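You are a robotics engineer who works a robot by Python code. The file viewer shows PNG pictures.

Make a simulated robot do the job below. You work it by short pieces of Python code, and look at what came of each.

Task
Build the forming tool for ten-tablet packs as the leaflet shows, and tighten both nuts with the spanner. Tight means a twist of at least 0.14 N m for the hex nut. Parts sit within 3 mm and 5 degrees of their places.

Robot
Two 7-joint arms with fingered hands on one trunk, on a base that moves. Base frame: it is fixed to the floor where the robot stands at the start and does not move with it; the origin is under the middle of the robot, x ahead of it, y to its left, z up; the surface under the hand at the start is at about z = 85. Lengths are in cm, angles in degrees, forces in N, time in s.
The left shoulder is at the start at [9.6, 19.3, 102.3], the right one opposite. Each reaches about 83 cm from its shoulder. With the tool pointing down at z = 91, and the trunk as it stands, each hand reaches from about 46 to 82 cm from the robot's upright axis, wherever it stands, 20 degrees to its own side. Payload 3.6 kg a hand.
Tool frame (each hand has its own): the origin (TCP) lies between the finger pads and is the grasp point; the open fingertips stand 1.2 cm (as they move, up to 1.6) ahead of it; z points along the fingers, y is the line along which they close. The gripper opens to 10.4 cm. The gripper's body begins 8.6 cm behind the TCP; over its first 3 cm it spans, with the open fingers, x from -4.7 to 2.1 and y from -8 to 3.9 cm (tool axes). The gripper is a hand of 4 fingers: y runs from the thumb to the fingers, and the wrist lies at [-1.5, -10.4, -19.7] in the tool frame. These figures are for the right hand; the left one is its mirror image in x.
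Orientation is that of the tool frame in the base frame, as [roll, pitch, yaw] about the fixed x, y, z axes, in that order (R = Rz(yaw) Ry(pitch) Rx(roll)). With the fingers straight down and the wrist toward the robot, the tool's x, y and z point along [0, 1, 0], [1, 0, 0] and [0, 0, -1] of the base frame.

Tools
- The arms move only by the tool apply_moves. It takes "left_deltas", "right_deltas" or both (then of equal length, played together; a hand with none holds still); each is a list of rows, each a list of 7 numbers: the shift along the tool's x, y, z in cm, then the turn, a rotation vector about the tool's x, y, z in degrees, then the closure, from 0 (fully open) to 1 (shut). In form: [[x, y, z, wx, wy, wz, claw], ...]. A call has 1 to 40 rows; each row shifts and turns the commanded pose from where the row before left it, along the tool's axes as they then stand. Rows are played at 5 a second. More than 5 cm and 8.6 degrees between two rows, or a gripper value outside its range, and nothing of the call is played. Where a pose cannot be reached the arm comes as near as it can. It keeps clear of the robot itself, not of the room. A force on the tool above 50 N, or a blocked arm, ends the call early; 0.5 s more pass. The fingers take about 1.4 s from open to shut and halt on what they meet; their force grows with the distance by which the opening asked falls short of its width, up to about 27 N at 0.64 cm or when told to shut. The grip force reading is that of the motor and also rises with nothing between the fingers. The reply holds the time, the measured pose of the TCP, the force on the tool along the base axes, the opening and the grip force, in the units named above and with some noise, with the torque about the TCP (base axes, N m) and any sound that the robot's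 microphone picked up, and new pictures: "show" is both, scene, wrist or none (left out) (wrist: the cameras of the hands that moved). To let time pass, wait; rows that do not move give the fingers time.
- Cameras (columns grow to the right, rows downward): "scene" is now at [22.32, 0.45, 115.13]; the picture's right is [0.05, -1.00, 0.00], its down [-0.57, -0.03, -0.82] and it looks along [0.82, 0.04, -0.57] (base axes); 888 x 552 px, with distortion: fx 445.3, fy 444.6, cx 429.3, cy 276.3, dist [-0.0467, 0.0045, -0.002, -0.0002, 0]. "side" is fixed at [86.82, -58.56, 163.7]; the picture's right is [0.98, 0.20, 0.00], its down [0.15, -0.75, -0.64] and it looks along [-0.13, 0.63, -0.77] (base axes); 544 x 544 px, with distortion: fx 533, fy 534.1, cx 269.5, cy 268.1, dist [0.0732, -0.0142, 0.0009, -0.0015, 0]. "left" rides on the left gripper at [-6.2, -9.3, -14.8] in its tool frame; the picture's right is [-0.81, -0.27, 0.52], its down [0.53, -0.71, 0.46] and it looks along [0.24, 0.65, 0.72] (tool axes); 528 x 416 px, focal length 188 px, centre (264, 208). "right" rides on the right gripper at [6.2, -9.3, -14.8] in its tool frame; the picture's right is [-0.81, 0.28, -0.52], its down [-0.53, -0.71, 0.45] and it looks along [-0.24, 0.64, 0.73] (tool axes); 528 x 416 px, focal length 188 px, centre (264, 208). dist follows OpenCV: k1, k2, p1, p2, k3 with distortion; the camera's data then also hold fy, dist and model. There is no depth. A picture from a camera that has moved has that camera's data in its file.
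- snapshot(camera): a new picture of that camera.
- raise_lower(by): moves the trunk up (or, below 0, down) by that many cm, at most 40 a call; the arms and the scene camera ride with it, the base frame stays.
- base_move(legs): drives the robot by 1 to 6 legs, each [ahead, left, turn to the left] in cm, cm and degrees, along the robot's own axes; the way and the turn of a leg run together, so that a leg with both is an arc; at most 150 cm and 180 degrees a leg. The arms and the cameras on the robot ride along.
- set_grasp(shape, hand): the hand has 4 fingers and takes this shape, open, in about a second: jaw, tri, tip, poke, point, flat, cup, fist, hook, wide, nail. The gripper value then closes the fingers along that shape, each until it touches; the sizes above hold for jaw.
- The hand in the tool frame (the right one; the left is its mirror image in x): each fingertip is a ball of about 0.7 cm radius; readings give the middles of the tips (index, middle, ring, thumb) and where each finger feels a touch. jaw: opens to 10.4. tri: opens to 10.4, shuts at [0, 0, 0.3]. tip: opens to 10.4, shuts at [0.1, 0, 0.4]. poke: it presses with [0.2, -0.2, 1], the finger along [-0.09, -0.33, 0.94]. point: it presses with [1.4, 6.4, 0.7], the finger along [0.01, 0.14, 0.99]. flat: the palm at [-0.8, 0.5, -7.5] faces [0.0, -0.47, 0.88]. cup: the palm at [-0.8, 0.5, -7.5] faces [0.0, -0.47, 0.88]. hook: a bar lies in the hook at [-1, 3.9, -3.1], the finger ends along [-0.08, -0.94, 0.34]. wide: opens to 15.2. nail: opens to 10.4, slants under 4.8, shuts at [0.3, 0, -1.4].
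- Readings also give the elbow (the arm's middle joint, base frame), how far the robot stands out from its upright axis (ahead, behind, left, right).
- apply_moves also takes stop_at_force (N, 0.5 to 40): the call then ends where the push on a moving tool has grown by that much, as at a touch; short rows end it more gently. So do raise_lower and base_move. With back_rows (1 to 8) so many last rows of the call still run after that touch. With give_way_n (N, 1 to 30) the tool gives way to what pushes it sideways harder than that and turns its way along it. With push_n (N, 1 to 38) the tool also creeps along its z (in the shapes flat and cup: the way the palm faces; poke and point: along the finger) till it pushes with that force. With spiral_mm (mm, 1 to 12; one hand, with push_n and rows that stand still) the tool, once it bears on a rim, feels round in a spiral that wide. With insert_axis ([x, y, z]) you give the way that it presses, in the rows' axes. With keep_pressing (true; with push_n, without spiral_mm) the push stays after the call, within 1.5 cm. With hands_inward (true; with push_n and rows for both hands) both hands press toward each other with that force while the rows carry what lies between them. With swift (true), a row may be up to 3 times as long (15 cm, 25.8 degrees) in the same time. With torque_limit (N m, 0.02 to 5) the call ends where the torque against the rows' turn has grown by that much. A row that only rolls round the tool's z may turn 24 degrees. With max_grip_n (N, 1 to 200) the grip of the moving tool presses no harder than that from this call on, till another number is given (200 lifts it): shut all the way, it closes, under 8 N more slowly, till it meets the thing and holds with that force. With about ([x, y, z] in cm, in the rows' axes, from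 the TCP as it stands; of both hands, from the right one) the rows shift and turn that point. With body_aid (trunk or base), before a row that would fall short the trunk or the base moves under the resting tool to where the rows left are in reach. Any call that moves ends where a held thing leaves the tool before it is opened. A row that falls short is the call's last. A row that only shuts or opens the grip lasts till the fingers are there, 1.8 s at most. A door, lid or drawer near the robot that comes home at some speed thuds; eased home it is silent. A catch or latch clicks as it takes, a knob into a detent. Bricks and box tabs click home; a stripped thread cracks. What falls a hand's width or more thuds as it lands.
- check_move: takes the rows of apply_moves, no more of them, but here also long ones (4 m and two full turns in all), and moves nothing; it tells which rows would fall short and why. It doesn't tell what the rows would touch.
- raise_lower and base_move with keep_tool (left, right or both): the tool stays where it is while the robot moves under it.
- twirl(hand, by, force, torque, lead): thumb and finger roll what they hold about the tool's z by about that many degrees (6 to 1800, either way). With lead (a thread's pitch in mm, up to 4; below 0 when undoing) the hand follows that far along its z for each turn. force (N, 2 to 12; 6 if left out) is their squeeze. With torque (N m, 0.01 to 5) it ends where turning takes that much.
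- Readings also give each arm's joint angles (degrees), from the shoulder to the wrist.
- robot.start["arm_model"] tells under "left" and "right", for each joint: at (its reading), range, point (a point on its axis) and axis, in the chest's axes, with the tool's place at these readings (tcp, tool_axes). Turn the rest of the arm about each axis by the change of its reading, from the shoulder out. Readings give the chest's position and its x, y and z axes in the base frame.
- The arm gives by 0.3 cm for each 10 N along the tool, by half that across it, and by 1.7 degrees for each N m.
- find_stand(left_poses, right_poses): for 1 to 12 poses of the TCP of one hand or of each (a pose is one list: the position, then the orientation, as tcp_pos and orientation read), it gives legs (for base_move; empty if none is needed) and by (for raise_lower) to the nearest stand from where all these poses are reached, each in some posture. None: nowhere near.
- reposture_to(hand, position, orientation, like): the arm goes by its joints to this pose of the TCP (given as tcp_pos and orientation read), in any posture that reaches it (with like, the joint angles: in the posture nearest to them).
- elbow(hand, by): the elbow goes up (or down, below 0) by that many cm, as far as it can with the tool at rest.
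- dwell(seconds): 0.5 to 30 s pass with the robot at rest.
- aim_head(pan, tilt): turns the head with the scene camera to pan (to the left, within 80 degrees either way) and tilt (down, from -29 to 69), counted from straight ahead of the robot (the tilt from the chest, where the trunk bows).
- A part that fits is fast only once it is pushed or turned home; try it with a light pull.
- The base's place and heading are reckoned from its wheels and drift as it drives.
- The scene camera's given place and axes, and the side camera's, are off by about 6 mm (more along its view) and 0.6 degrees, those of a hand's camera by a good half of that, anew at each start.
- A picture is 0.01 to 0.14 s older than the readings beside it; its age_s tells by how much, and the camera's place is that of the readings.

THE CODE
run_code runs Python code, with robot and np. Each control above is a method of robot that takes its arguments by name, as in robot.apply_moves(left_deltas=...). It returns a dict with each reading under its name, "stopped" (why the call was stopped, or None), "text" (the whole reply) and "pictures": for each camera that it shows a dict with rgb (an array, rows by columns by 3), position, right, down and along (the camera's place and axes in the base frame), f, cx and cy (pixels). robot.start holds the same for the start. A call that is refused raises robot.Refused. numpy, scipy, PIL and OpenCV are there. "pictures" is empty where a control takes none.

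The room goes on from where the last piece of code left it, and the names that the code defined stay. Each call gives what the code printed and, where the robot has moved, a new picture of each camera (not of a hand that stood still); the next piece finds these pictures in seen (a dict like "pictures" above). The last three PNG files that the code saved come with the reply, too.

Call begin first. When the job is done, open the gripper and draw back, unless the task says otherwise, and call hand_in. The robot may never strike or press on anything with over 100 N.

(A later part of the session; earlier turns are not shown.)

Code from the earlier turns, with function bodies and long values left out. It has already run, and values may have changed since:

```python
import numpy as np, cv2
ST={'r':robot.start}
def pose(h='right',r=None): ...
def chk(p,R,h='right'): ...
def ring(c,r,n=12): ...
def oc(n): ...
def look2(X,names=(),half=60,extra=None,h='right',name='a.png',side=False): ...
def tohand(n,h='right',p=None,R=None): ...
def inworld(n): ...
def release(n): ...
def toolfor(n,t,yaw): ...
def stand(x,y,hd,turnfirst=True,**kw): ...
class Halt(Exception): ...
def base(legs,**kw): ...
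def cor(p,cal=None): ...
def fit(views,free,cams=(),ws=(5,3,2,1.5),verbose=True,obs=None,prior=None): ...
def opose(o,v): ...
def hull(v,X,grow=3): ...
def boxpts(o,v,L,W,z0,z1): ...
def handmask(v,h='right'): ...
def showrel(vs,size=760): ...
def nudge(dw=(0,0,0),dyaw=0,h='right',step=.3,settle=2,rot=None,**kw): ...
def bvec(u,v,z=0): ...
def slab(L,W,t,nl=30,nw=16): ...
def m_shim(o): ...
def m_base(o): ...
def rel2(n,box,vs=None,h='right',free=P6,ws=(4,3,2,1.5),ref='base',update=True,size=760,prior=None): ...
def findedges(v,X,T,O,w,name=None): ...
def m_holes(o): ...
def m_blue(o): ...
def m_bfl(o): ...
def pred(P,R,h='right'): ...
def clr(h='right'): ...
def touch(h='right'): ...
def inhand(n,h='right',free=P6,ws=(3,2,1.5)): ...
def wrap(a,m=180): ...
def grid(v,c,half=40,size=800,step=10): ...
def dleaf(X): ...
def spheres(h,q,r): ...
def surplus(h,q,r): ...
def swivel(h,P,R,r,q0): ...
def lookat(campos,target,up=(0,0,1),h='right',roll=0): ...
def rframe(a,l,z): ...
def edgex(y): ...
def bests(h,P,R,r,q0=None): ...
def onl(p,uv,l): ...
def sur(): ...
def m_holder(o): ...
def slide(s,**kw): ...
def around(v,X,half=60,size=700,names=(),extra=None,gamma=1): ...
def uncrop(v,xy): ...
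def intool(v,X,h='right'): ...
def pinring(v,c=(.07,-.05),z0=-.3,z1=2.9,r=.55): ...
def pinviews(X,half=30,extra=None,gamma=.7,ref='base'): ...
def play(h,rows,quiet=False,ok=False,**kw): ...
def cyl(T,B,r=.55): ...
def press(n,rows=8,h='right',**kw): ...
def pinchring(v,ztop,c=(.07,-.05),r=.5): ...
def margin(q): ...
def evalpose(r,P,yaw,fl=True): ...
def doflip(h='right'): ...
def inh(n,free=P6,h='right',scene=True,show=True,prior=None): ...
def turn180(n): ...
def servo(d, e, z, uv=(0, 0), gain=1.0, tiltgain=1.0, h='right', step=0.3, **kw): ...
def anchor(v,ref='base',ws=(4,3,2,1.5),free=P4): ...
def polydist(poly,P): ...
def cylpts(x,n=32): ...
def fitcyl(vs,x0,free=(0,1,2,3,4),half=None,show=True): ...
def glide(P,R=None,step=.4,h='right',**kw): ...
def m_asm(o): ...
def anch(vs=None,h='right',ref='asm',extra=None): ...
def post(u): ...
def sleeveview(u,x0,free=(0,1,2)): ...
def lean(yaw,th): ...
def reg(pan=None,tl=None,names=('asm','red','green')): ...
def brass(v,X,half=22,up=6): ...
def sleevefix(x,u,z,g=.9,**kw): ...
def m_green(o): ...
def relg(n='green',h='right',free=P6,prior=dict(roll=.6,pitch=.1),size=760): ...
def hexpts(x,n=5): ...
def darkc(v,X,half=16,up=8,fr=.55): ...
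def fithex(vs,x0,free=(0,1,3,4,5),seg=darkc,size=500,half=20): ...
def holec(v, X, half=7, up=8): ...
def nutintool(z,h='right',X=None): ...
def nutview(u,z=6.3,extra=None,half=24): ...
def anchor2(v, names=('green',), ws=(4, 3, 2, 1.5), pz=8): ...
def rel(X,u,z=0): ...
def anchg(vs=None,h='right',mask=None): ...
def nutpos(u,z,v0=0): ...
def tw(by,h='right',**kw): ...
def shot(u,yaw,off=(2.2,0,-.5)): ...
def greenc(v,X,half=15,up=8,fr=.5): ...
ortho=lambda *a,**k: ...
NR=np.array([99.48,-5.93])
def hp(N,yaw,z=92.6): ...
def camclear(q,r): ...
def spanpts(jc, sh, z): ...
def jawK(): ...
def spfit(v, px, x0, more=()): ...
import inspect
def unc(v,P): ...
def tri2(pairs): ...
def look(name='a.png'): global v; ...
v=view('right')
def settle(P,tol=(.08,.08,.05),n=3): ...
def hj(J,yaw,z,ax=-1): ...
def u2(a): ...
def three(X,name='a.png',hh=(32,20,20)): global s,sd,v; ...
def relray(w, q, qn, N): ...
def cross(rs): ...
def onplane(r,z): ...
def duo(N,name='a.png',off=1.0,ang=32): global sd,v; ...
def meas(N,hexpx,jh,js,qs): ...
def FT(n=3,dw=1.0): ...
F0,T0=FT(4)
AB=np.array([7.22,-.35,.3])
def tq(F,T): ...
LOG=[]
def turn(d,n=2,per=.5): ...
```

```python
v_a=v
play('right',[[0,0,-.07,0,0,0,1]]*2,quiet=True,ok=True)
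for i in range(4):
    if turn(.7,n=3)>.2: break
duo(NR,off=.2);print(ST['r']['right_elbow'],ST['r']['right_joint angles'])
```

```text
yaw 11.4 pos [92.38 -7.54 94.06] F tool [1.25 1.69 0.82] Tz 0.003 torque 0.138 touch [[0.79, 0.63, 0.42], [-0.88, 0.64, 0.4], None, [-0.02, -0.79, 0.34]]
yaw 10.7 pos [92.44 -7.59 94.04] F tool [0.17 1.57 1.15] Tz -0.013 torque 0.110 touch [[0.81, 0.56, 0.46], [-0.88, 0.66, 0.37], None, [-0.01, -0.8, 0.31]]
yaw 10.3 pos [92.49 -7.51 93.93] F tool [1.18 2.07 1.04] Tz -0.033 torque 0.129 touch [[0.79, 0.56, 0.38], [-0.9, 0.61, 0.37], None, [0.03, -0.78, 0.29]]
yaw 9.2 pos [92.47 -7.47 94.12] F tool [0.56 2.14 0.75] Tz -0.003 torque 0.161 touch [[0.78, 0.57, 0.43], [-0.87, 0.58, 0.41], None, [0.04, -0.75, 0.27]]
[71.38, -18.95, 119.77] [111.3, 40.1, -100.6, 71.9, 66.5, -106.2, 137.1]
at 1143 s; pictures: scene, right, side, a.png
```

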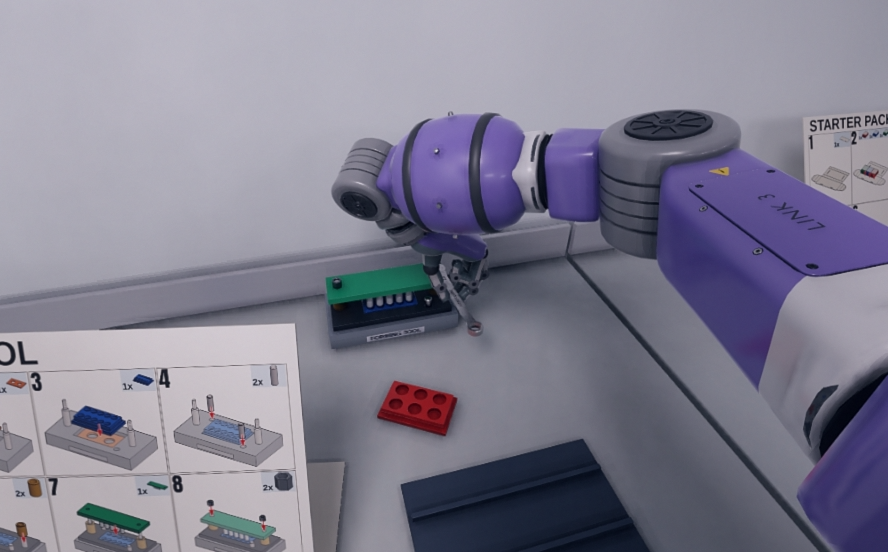

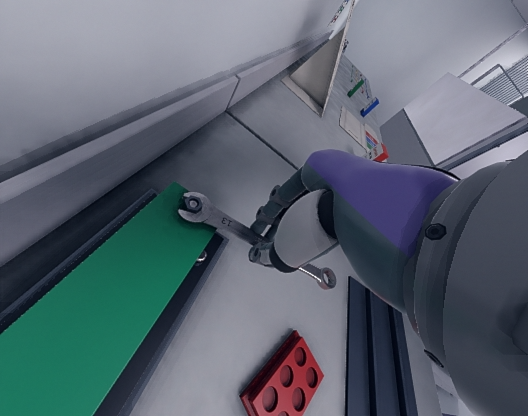

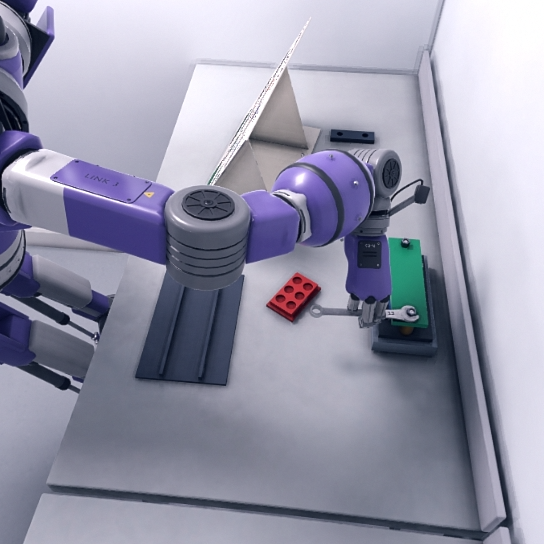

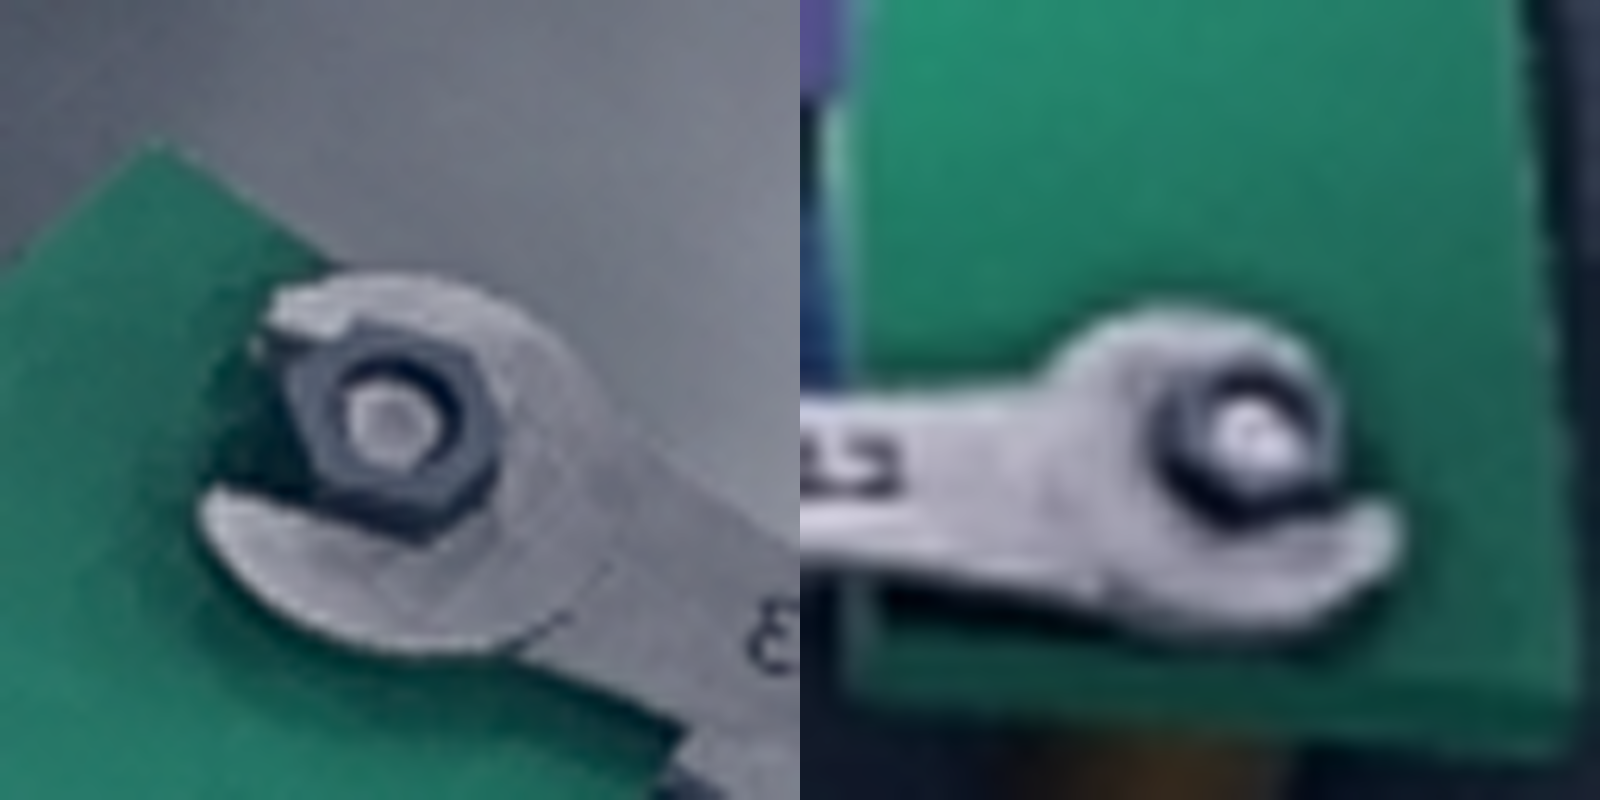

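```python
for i in range(6):
    if turn(1.2,n=3)>.21: break
duo(NR,off=.2);print(ST['r']['right_elbow'],ST['r']['right_joint angles'])
```

```text
yaw 8.2 pos [92.56 -7.23 94.2 ] F tool [0.25 1.95 1.03] Tz 0.02 torque 0.170 touch [[0.77, 0.56, 0.4], [-0.79, 0.58, 0.46], None, [0.0, -0.78, 0.35]]
yaw 7.4 pos [92.38 -7.12 94.04] F tool [0.2  1.74 0.83] Tz -0.013 torque 0.121 touch [[0.94, 0.52, 0.46], [-0.95, 0.43, 0.43], None, [0.0, -0.82, 0.39]]
yaw 5.7 pos [92.49 -6.92 94.09] F tool [-0.12  2.07  1.01] Tz 0.003 torque 0.161 touch [[0.86, 0.58, 0.39], [-0.91, 0.51, 0.45], None, [0.01, -0.8, 0.41]]
yaw 4.9 pos [92.32 -6.84 94.09] F tool [0.2  2.13 0.95] Tz 0.003 torque 0.166 touch [[0.87, 0.55, 0.33], [-0.9, 0.58, 0.43], None, [0.0, -0.85, 0.23]]
yaw 3.5 pos [92.37 -6.61 93.92] F tool [-0.77  1.85  0.63] Tz 0.017 torque 0.156 touch [[0.9, 0.58, 0.51], [-0.88, 0.49, 0.42], None, [-0.03, -0.83, 0.45]]
yaw 2.4 pos [92.49 -6.44 94.19] F tool [-1.13  2.17  0.77] Tz 0.003 torque 0.164 touch [[0.93, 0.55, 0.54], [-0.85, 0.51, 0.48], None, [0.06, -0.79, 0.42]]
[71.88, -17.11, 119.31] [110.2, 36.8, -99.0, 66.5, 68.3, -108.7, 141.4]
at 1157 s; pictures: scene, right, side, a.png
```

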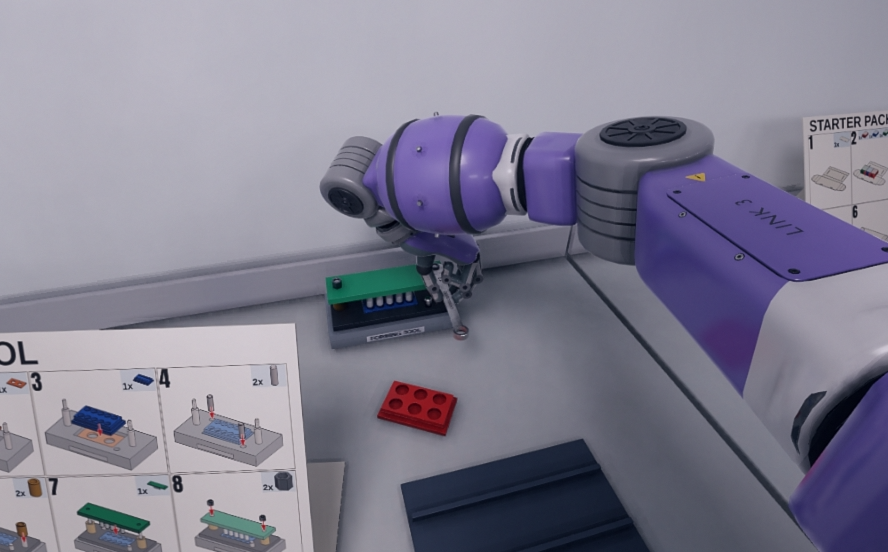

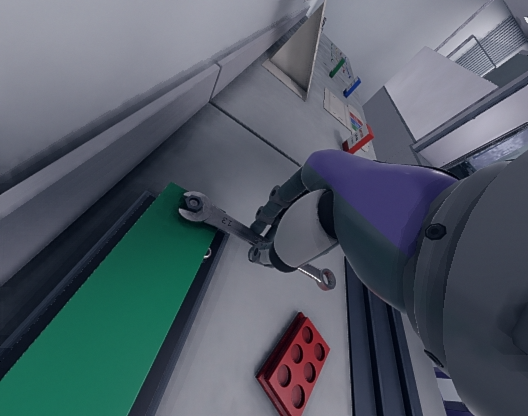

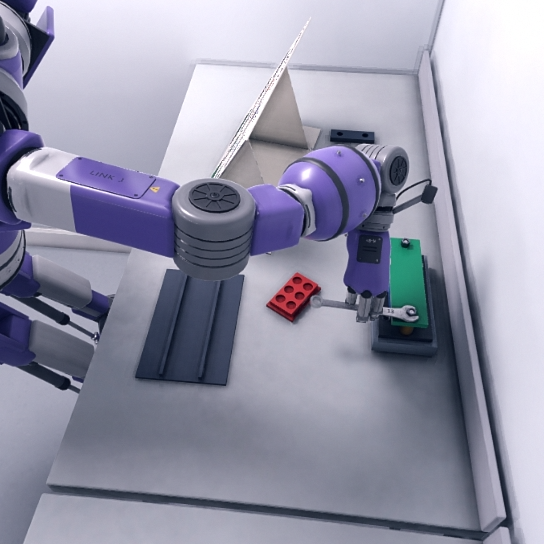

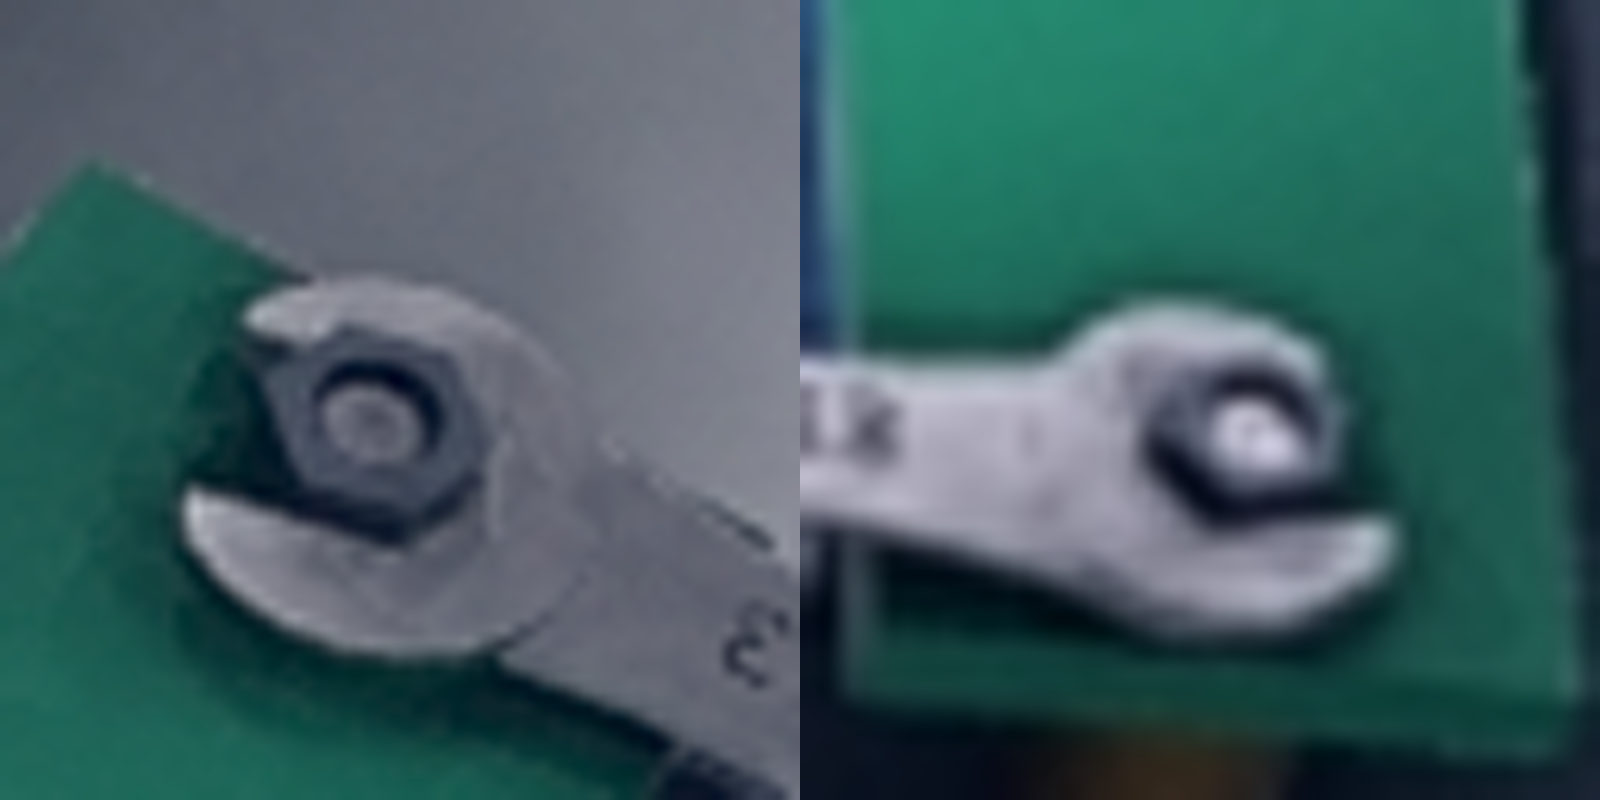

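```python
print(robot.check_move(right_deltas=[[0,0,0,0,0,2.5,1]]*10,about=list(AB))['text'][:200]) if 'about' in inspect.signature(robot.check_move).parameters or True else None
def FT(n=3,dw=1.0):
    Fs=[];Ts=[]
    for i in range(n):
        r=robot.dwell(seconds=.5);ST['r']=r
        known=('time','left','right','trunk','robot x','stands','chest','head','stopped','stops so far')
        ex=[l for l in r['text'].split('\n') if not l.startswith(known)]
        if ex: print('NOTE',ex)
        Fs.append(r.get('right_mean force',r['right_force']));Ts.append(r['right_ft_torque'])
    return np.mean(Fs,0),np.mean(Ts,0)
for i in range(3):
    if turn(2.5,n=4)>.21: break
duo(NR,off=.2);print(ST['r']['right_elbow'],ST['r']['right_joint angles'])
```

```text
every row is in reach
right fingertips at the last pose, as now bent (base frame): [[93.2, -4.6, 93.5], [91.5, -3.9, 93.6], [90.6, -1.9, 100.6], [93.3, -2.0, 93.6]]
yaw -0.3 pos [92.34 -6.16 93.97] F tool [-0.27  1.62  0.76] Tz 0.01 torque 0.134 touch [[0.93, 0.52, 0.49], [-0.96, 0.49, 0.37], None, [-0.01, -0.82, 0.41]]
yaw -2.8 pos [92.38 -5.69 94.03] F tool [-1.09  2.85  0.53] Tz 0.0 torque 0.210 touch [[0.86, 0.65, 0.56], [-0.9, 0.47, 0.4], None, [-0.02, -0.78, 0.39]]
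[71.89, -15.89, 118.83] [109.5, 34.2, -97.7, 61.7, 69.7, -110.4, 144.0]
at 1164 s; pictures: scene, right, side, a.png
```

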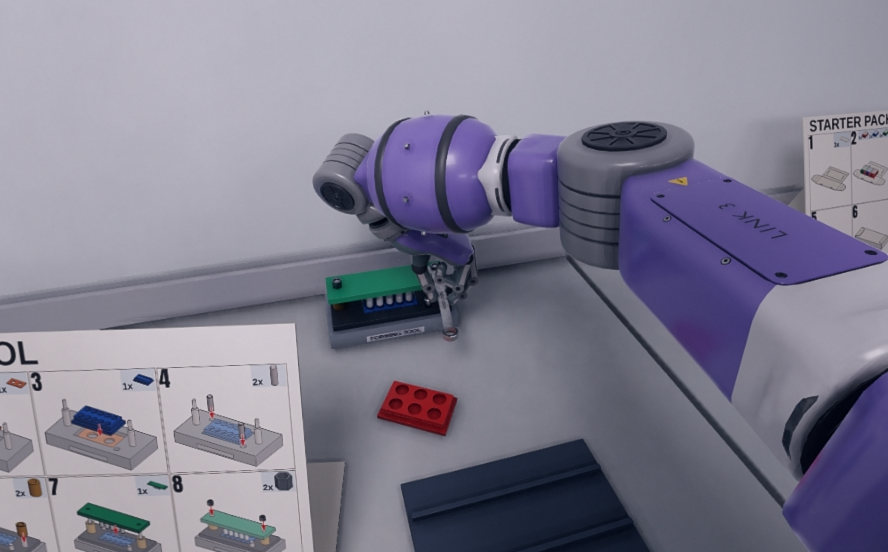

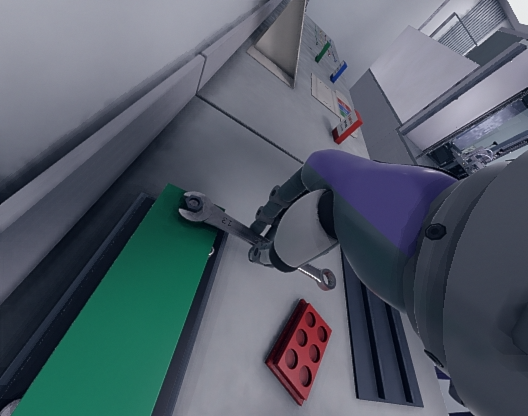

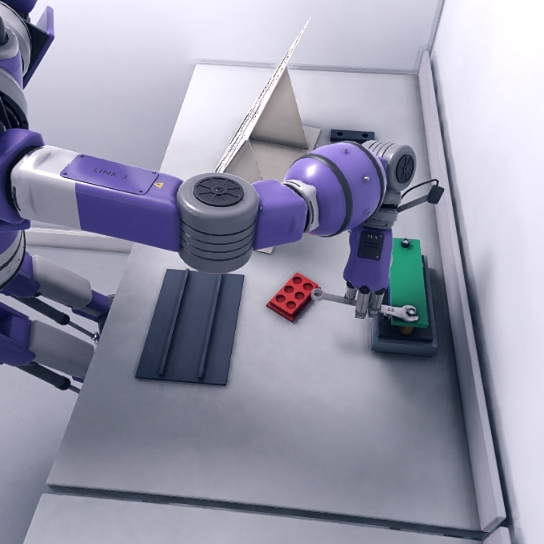

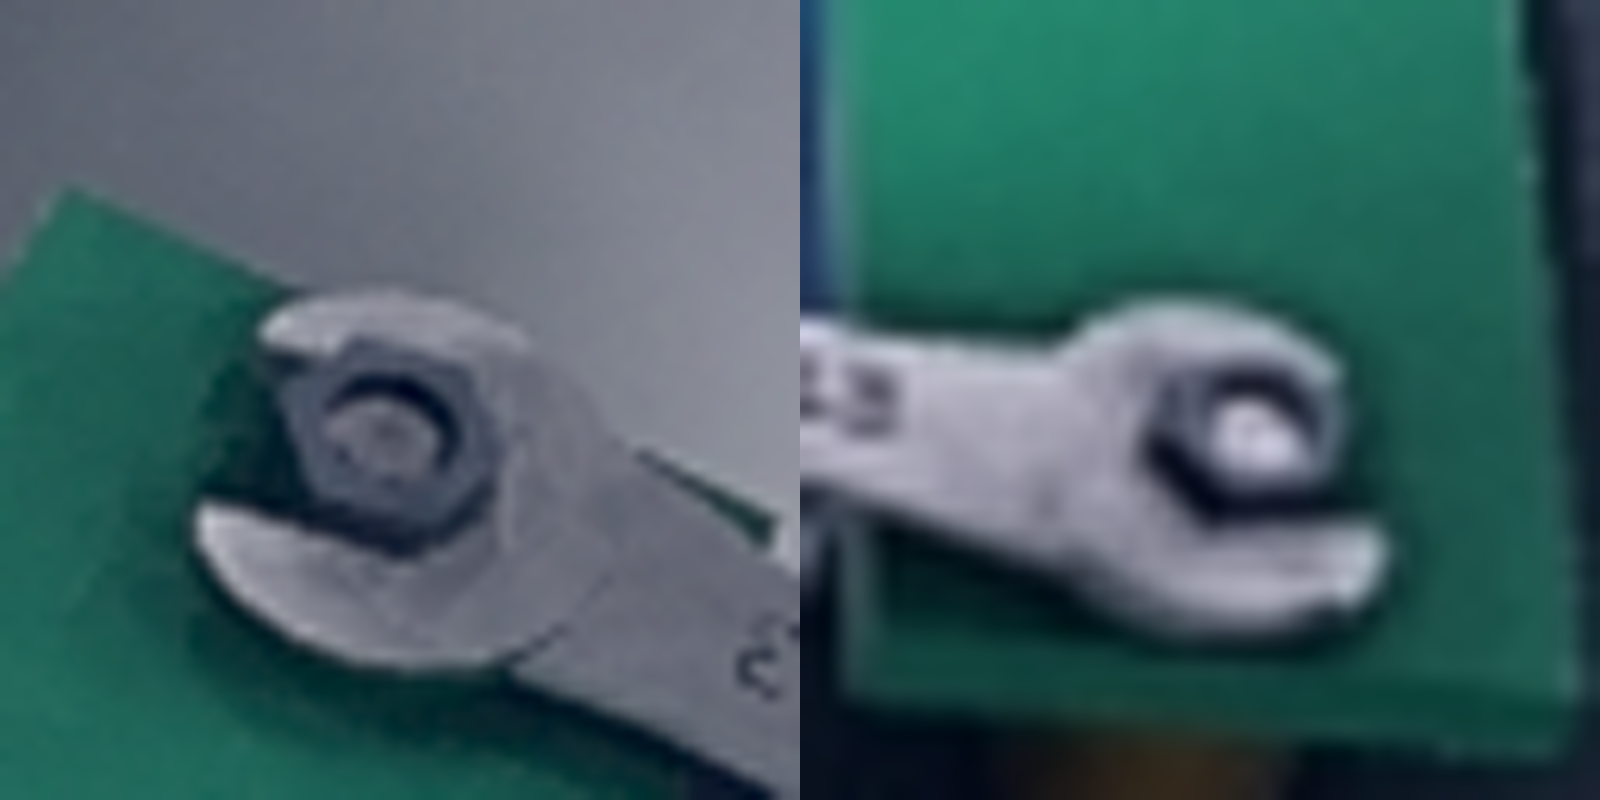

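```python
F,T=FT(6);print('again %.3f'%tq(F,T),F,T)
for i in range(2):
    if turn(1.0,n=5,per=.25)>.24: break
duo(NR,off=.2)
```

```text
again 0.175 [-1.46 -2.49 -0.65] [-0.02 -0.01 -0.02]
yaw -3.8 pos [92.41 -5.69 93.95] F tool [-0.45  1.67  0.67] Tz 0.002 torque 0.129 touch [[0.88, 0.54, 0.52], [-0.89, 0.5, 0.4], None, [0.03, -0.76, 0.46]]
yaw -4.9 pos [92.32 -5.55 93.99] F tool [-0.79  2.62  0.6 ] Tz -0.028 torque 0.167 touch [[0.86, 0.57, 0.44], [-0.96, 0.61, 0.43], None, [-0.03, -0.8, 0.45]]
at 1174 s; pictures: scene, side, a.png
```

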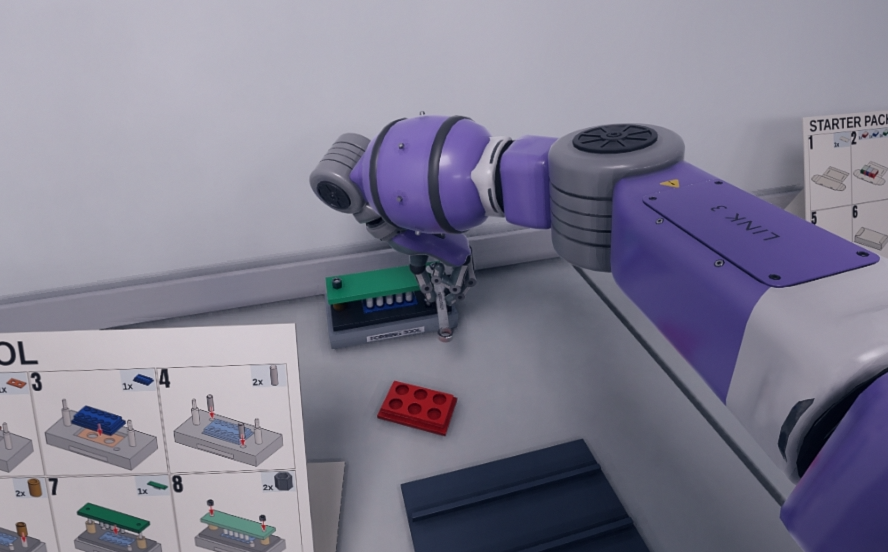

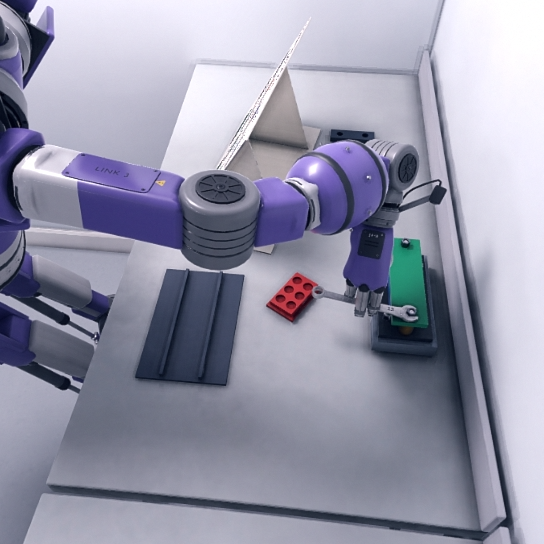

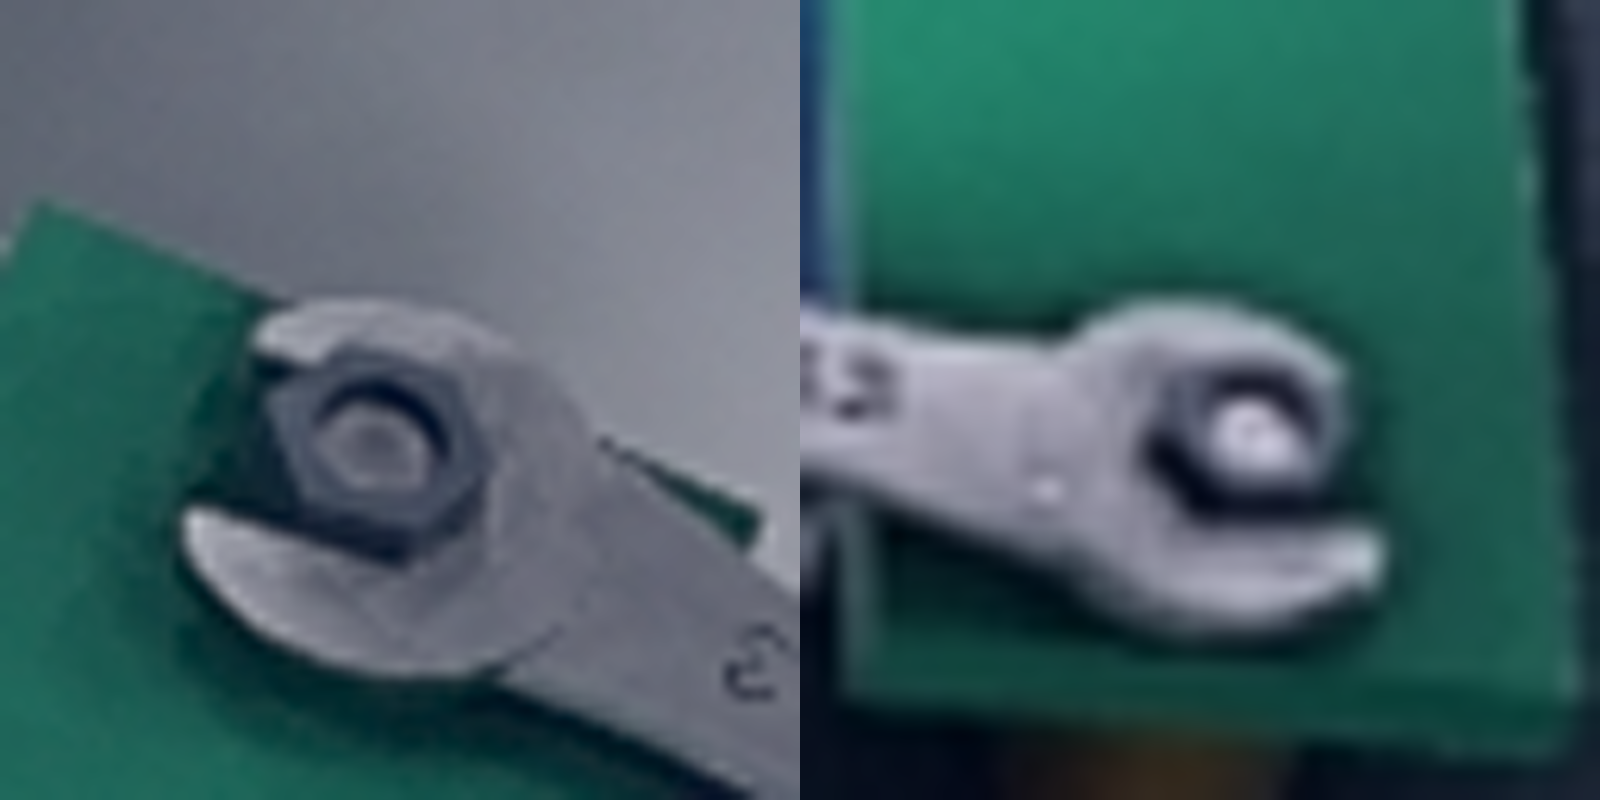

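```python
for i in range(4):
    t=turn(2.5,n=4)
    if t>.27: break
duo(NR,off=.2);print(ST['r']['right_elbow'],ST['r']['right_joint angles'])
```

```text
yaw -7.2 pos [92.36 -5.37 94.01] F tool [0.67 2.41 0.63] Tz -0.01 torque 0.174 touch [[0.78, 0.52, 0.38], [-0.87, 0.54, 0.42], None, [0.07, -0.82, 0.34]]
yaw -9.8 pos [92.28 -5.03 94.17] F tool [1.61 3.09 0.93] Tz -0.005 torque 0.232 touch [[0.79, 0.55, 0.44], [-0.96, 0.56, 0.37], None, [-0.08, -0.79, 0.31]]
yaw -12.2 pos [92.43 -4.55 94.12] F tool [1.4  2.86 0.96] Tz -0.022 torque 0.197 touch [[0.88, 0.53, 0.48], [-0.93, 0.62, 0.43], None, [-0.02, -0.77, 0.37]]
yaw -14.7 pos [92.46 -4.36 93.91] F tool [-0.21  3.05  1.01] Tz -0.01 torque 0.218 touch [[0.8, 0.69, 0.4], [-0.83, 0.63, 0.32], None, [0.03, -0.82, 0.33]]
[71.91, -12.09, 118.49] [108.1, 27.1, -95.2, 47.8, 72.1, -113.5, 148.6]
at 1187 s; pictures: scene, right, side, a.png
```

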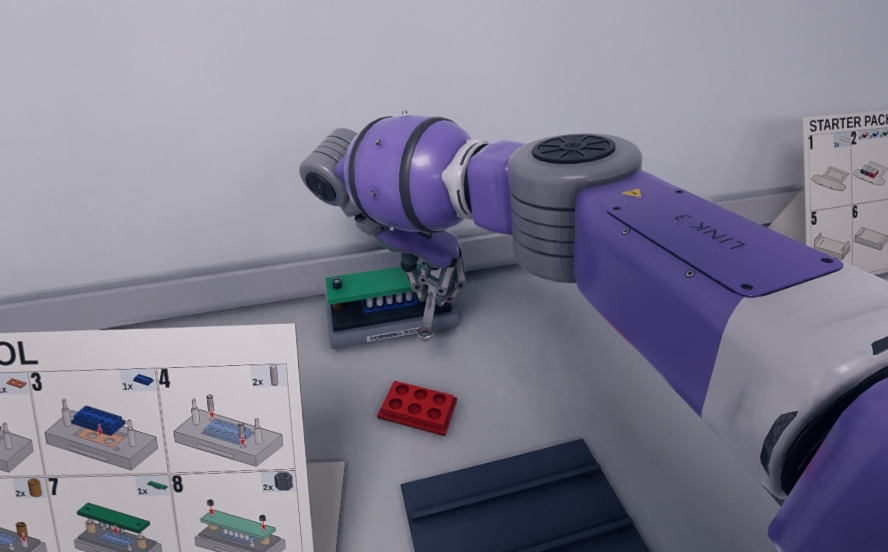

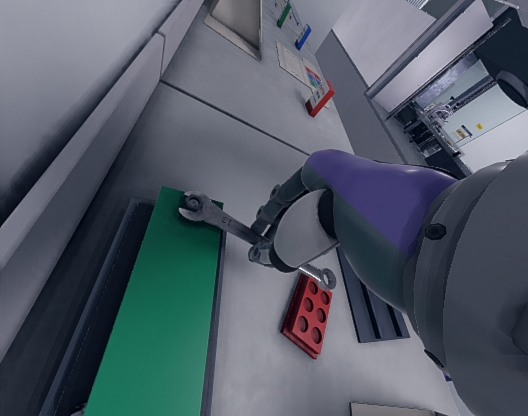

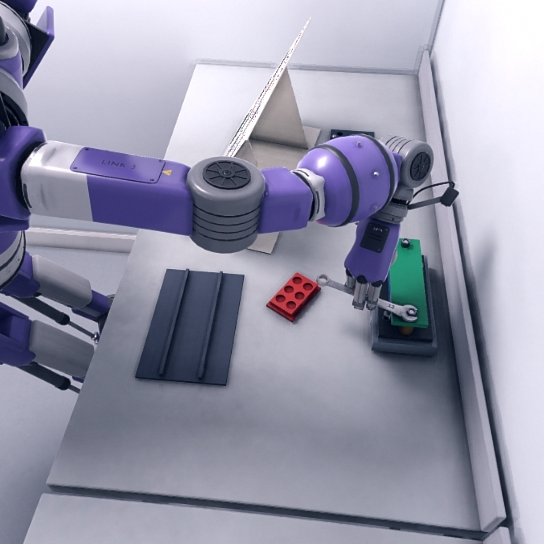

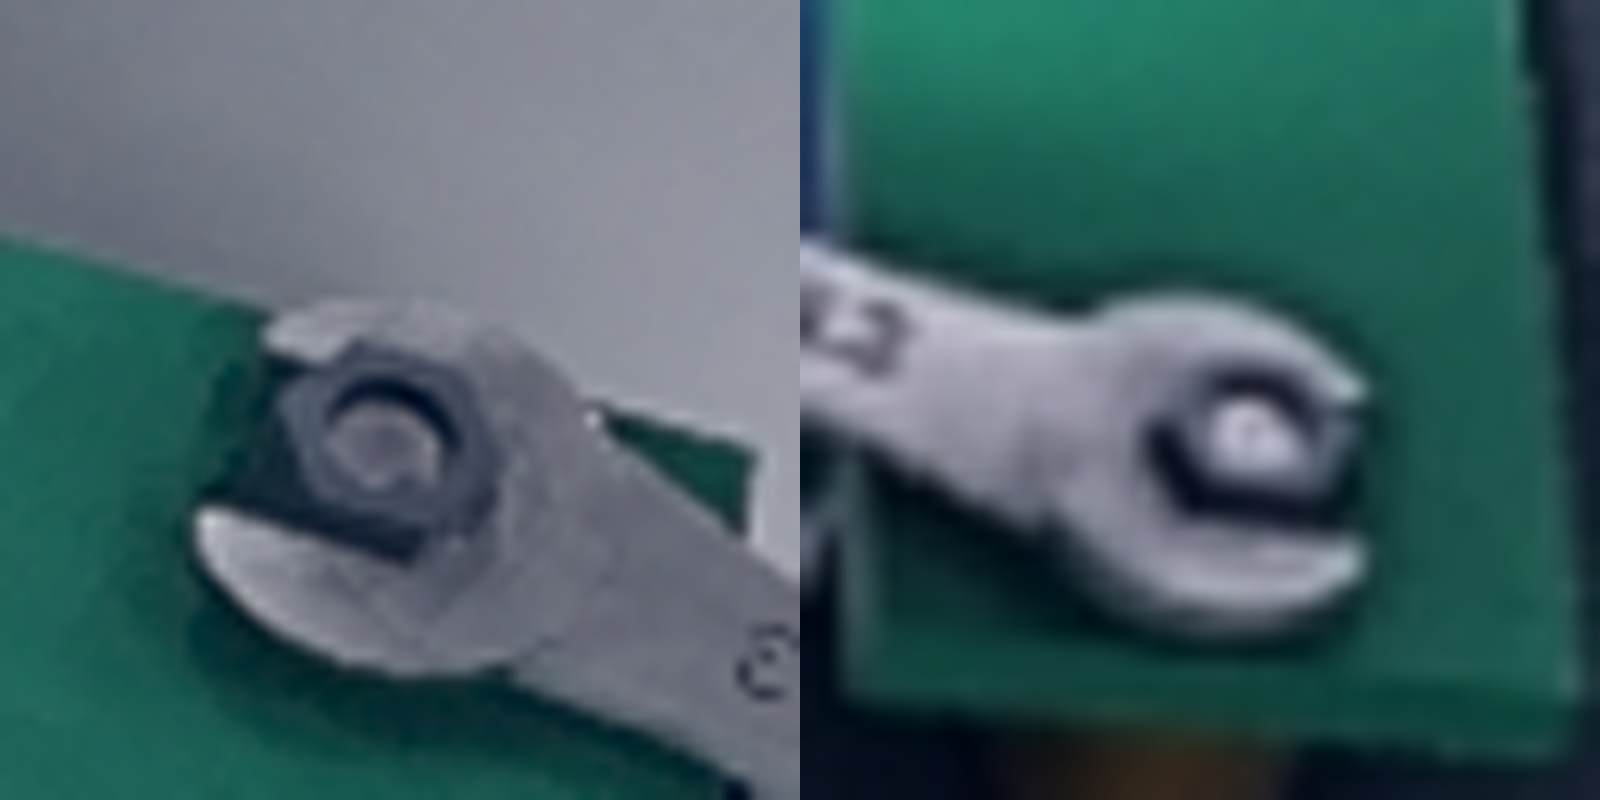

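```python
for i in range(4):
    t=turn(-1.0,n=2)
    if t<.05: break
yaw=ST['r']['right_orientation'][2]
r=nudge(np.r_[-1.0*u2(yaw+16.5),0.05],step=.12,stop_at_force=3,ok=True);touch()
duo(NR,off=.5,ang=5)
```

```text
yaw -13.9 pos [92.37 -4.28 93.99] F tool [-0.19  1.75  1.19] Tz -0.02 torque 0.115 touch [[0.75, 0.61, 0.36], [-0.85, 0.59, 0.41], None, [0.01, -0.78, 0.32]]
yaw -12.9 pos [92.31 -4.54 93.92] F tool [-0.28  0.68  0.6 ] Tz -0.035 torque 0.021 touch [[0.92, 0.42, 0.42], [-0.85, 0.5, 0.45], None, [-0.01, -0.85, 0.37]]
right t 1193.4 pos [91.48, -4.56, 94.23] ori [179.3, -0.3, -12.9] F [0.8, 0.7, -0.6] T [0.02, 0.04, 0.02] open 0.71 grip 6.6
tips [[0.76, 0.98, 0.41], [-0.91, 1.04, 0.44], [-2.51, -0.4, -6.62], [-0.02, -1.37, 0.31]] touch [[0.89, 0.46, 0.37], [-0.9, 0.48, 0.42], None, [-0.01, -0.84, 0.26]] F [0.15, -0.14, -0.71] T [0.02, 0.04, 0.02] grip 6.6 open 0.71
at 1193 s; pictures: scene, right, side, a.png
```

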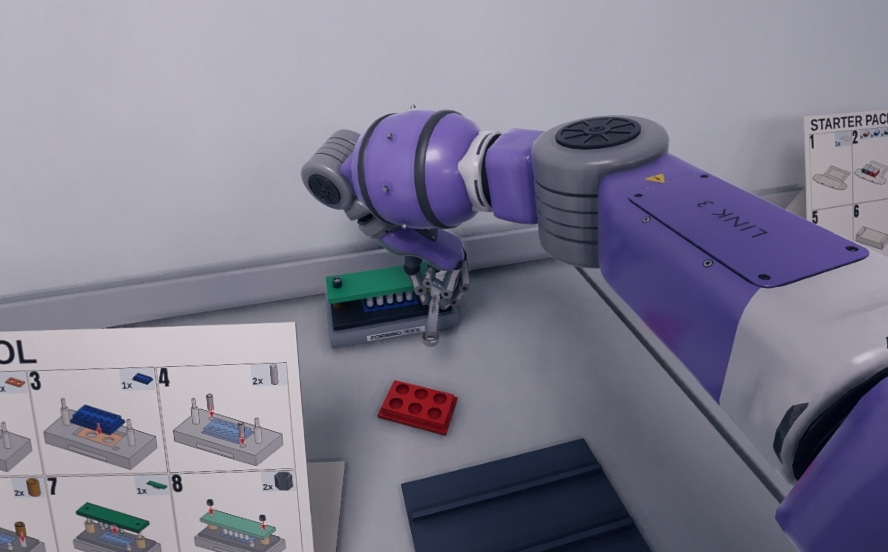

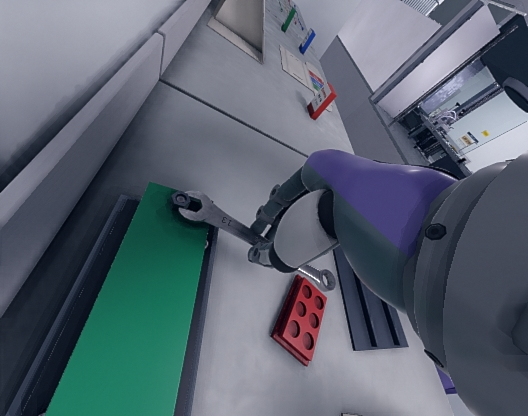

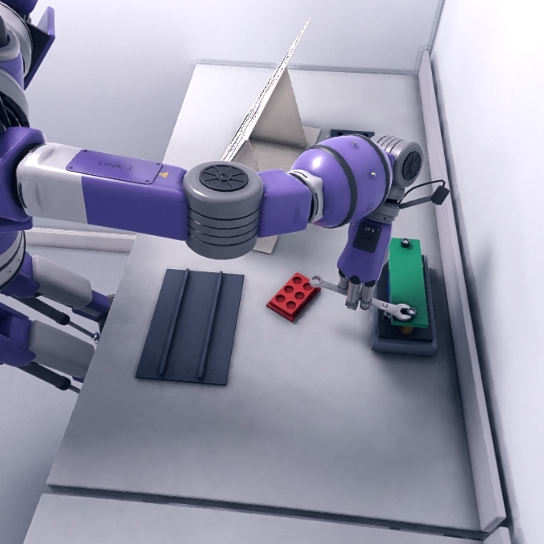

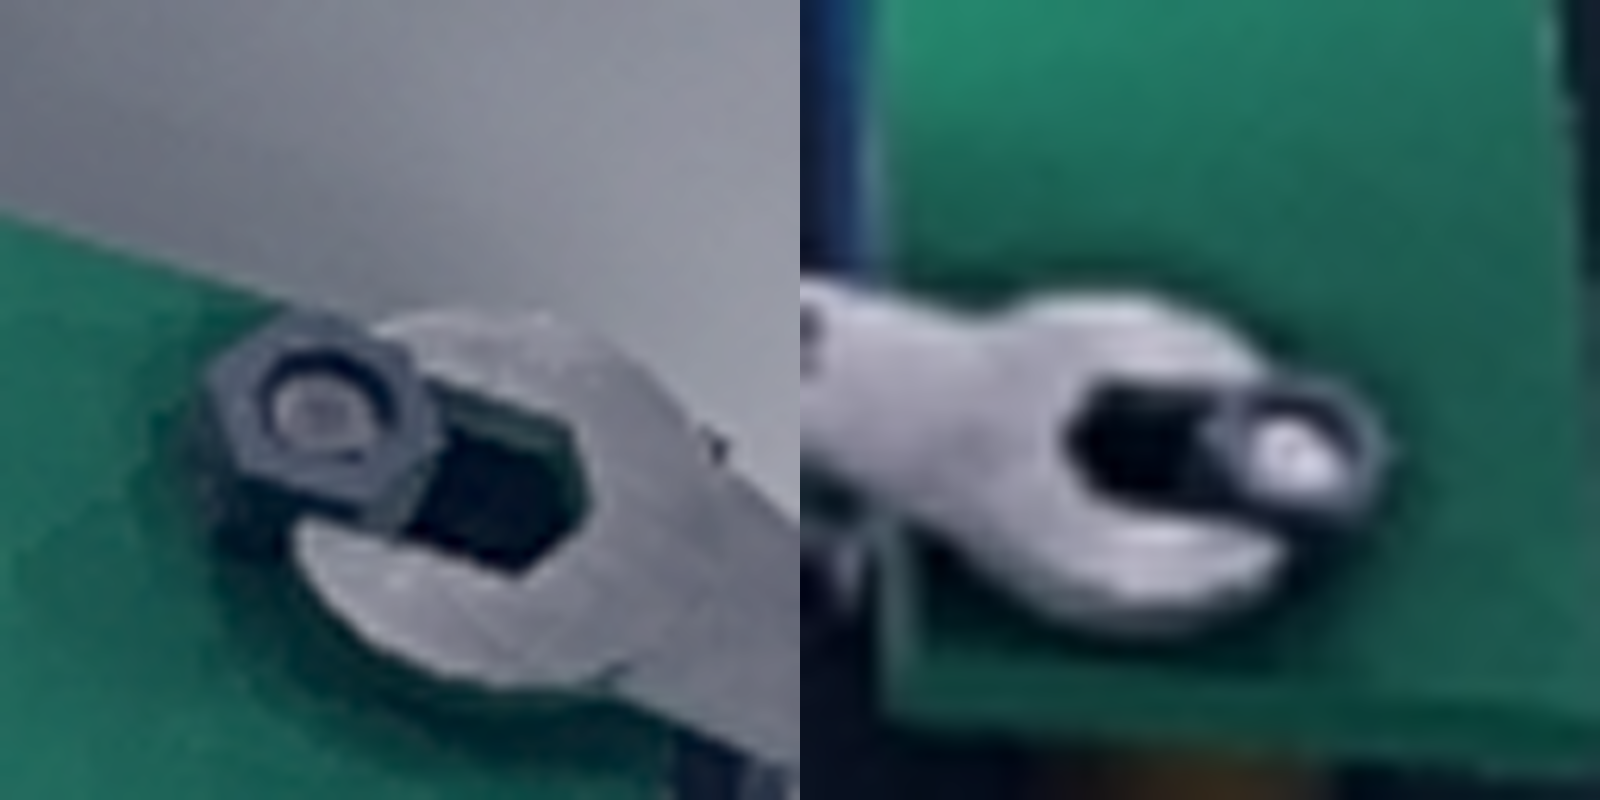

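```python
r=nudge(np.r_[-1.6*u2(yaw+16.5),0.0],step=.2,stop_at_force=3,ok=True)
nudge((0,0,1.3),step=.4);touch()
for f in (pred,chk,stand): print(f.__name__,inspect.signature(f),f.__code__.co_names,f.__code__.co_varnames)
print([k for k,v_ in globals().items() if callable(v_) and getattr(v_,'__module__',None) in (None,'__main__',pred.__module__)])
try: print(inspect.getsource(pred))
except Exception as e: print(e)
```

```text
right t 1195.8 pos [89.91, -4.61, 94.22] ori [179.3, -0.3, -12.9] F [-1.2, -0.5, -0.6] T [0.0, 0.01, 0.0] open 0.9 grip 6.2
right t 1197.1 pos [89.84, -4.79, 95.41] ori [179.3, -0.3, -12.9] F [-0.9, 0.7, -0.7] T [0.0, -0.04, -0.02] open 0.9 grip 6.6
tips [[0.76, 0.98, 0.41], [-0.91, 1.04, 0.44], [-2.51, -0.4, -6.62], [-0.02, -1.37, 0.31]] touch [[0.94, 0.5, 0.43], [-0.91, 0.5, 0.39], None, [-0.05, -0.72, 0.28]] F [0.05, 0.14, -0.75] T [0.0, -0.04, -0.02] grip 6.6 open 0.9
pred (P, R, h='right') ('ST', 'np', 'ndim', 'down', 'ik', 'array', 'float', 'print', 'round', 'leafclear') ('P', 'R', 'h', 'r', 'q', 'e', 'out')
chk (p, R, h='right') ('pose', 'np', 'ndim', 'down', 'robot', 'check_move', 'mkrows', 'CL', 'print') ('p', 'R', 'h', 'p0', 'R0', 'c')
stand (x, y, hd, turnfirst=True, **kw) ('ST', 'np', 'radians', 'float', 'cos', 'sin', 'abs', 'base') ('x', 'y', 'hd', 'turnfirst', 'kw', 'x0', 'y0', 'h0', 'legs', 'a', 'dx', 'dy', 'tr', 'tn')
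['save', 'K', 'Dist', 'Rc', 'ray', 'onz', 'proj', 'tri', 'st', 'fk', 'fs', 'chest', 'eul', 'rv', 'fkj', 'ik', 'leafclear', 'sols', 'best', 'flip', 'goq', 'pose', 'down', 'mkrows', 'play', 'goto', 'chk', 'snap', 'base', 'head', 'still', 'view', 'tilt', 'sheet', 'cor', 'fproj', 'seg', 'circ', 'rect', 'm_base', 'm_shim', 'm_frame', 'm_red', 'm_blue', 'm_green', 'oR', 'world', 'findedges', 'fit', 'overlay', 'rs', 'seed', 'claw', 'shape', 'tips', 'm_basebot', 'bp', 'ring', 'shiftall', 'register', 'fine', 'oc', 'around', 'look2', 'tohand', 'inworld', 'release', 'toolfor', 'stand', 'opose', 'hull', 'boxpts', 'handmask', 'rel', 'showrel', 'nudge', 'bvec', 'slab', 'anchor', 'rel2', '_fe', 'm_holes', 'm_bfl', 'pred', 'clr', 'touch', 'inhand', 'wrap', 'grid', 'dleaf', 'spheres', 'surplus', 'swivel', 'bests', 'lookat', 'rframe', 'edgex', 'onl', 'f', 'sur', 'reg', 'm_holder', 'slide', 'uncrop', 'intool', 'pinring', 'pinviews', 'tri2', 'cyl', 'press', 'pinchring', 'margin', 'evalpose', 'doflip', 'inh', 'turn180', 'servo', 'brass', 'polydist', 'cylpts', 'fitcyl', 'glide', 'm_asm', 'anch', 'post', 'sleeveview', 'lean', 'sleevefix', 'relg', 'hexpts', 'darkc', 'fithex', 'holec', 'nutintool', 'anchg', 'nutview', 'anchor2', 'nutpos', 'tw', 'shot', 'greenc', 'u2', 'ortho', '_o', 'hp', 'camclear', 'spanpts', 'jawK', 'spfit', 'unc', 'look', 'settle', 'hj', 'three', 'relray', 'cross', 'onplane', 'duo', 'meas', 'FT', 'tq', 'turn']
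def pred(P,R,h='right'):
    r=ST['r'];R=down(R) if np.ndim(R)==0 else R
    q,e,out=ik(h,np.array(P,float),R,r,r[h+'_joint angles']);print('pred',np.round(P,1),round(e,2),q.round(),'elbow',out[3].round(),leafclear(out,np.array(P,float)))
at 1197 s; pictures: scene, right, side
```

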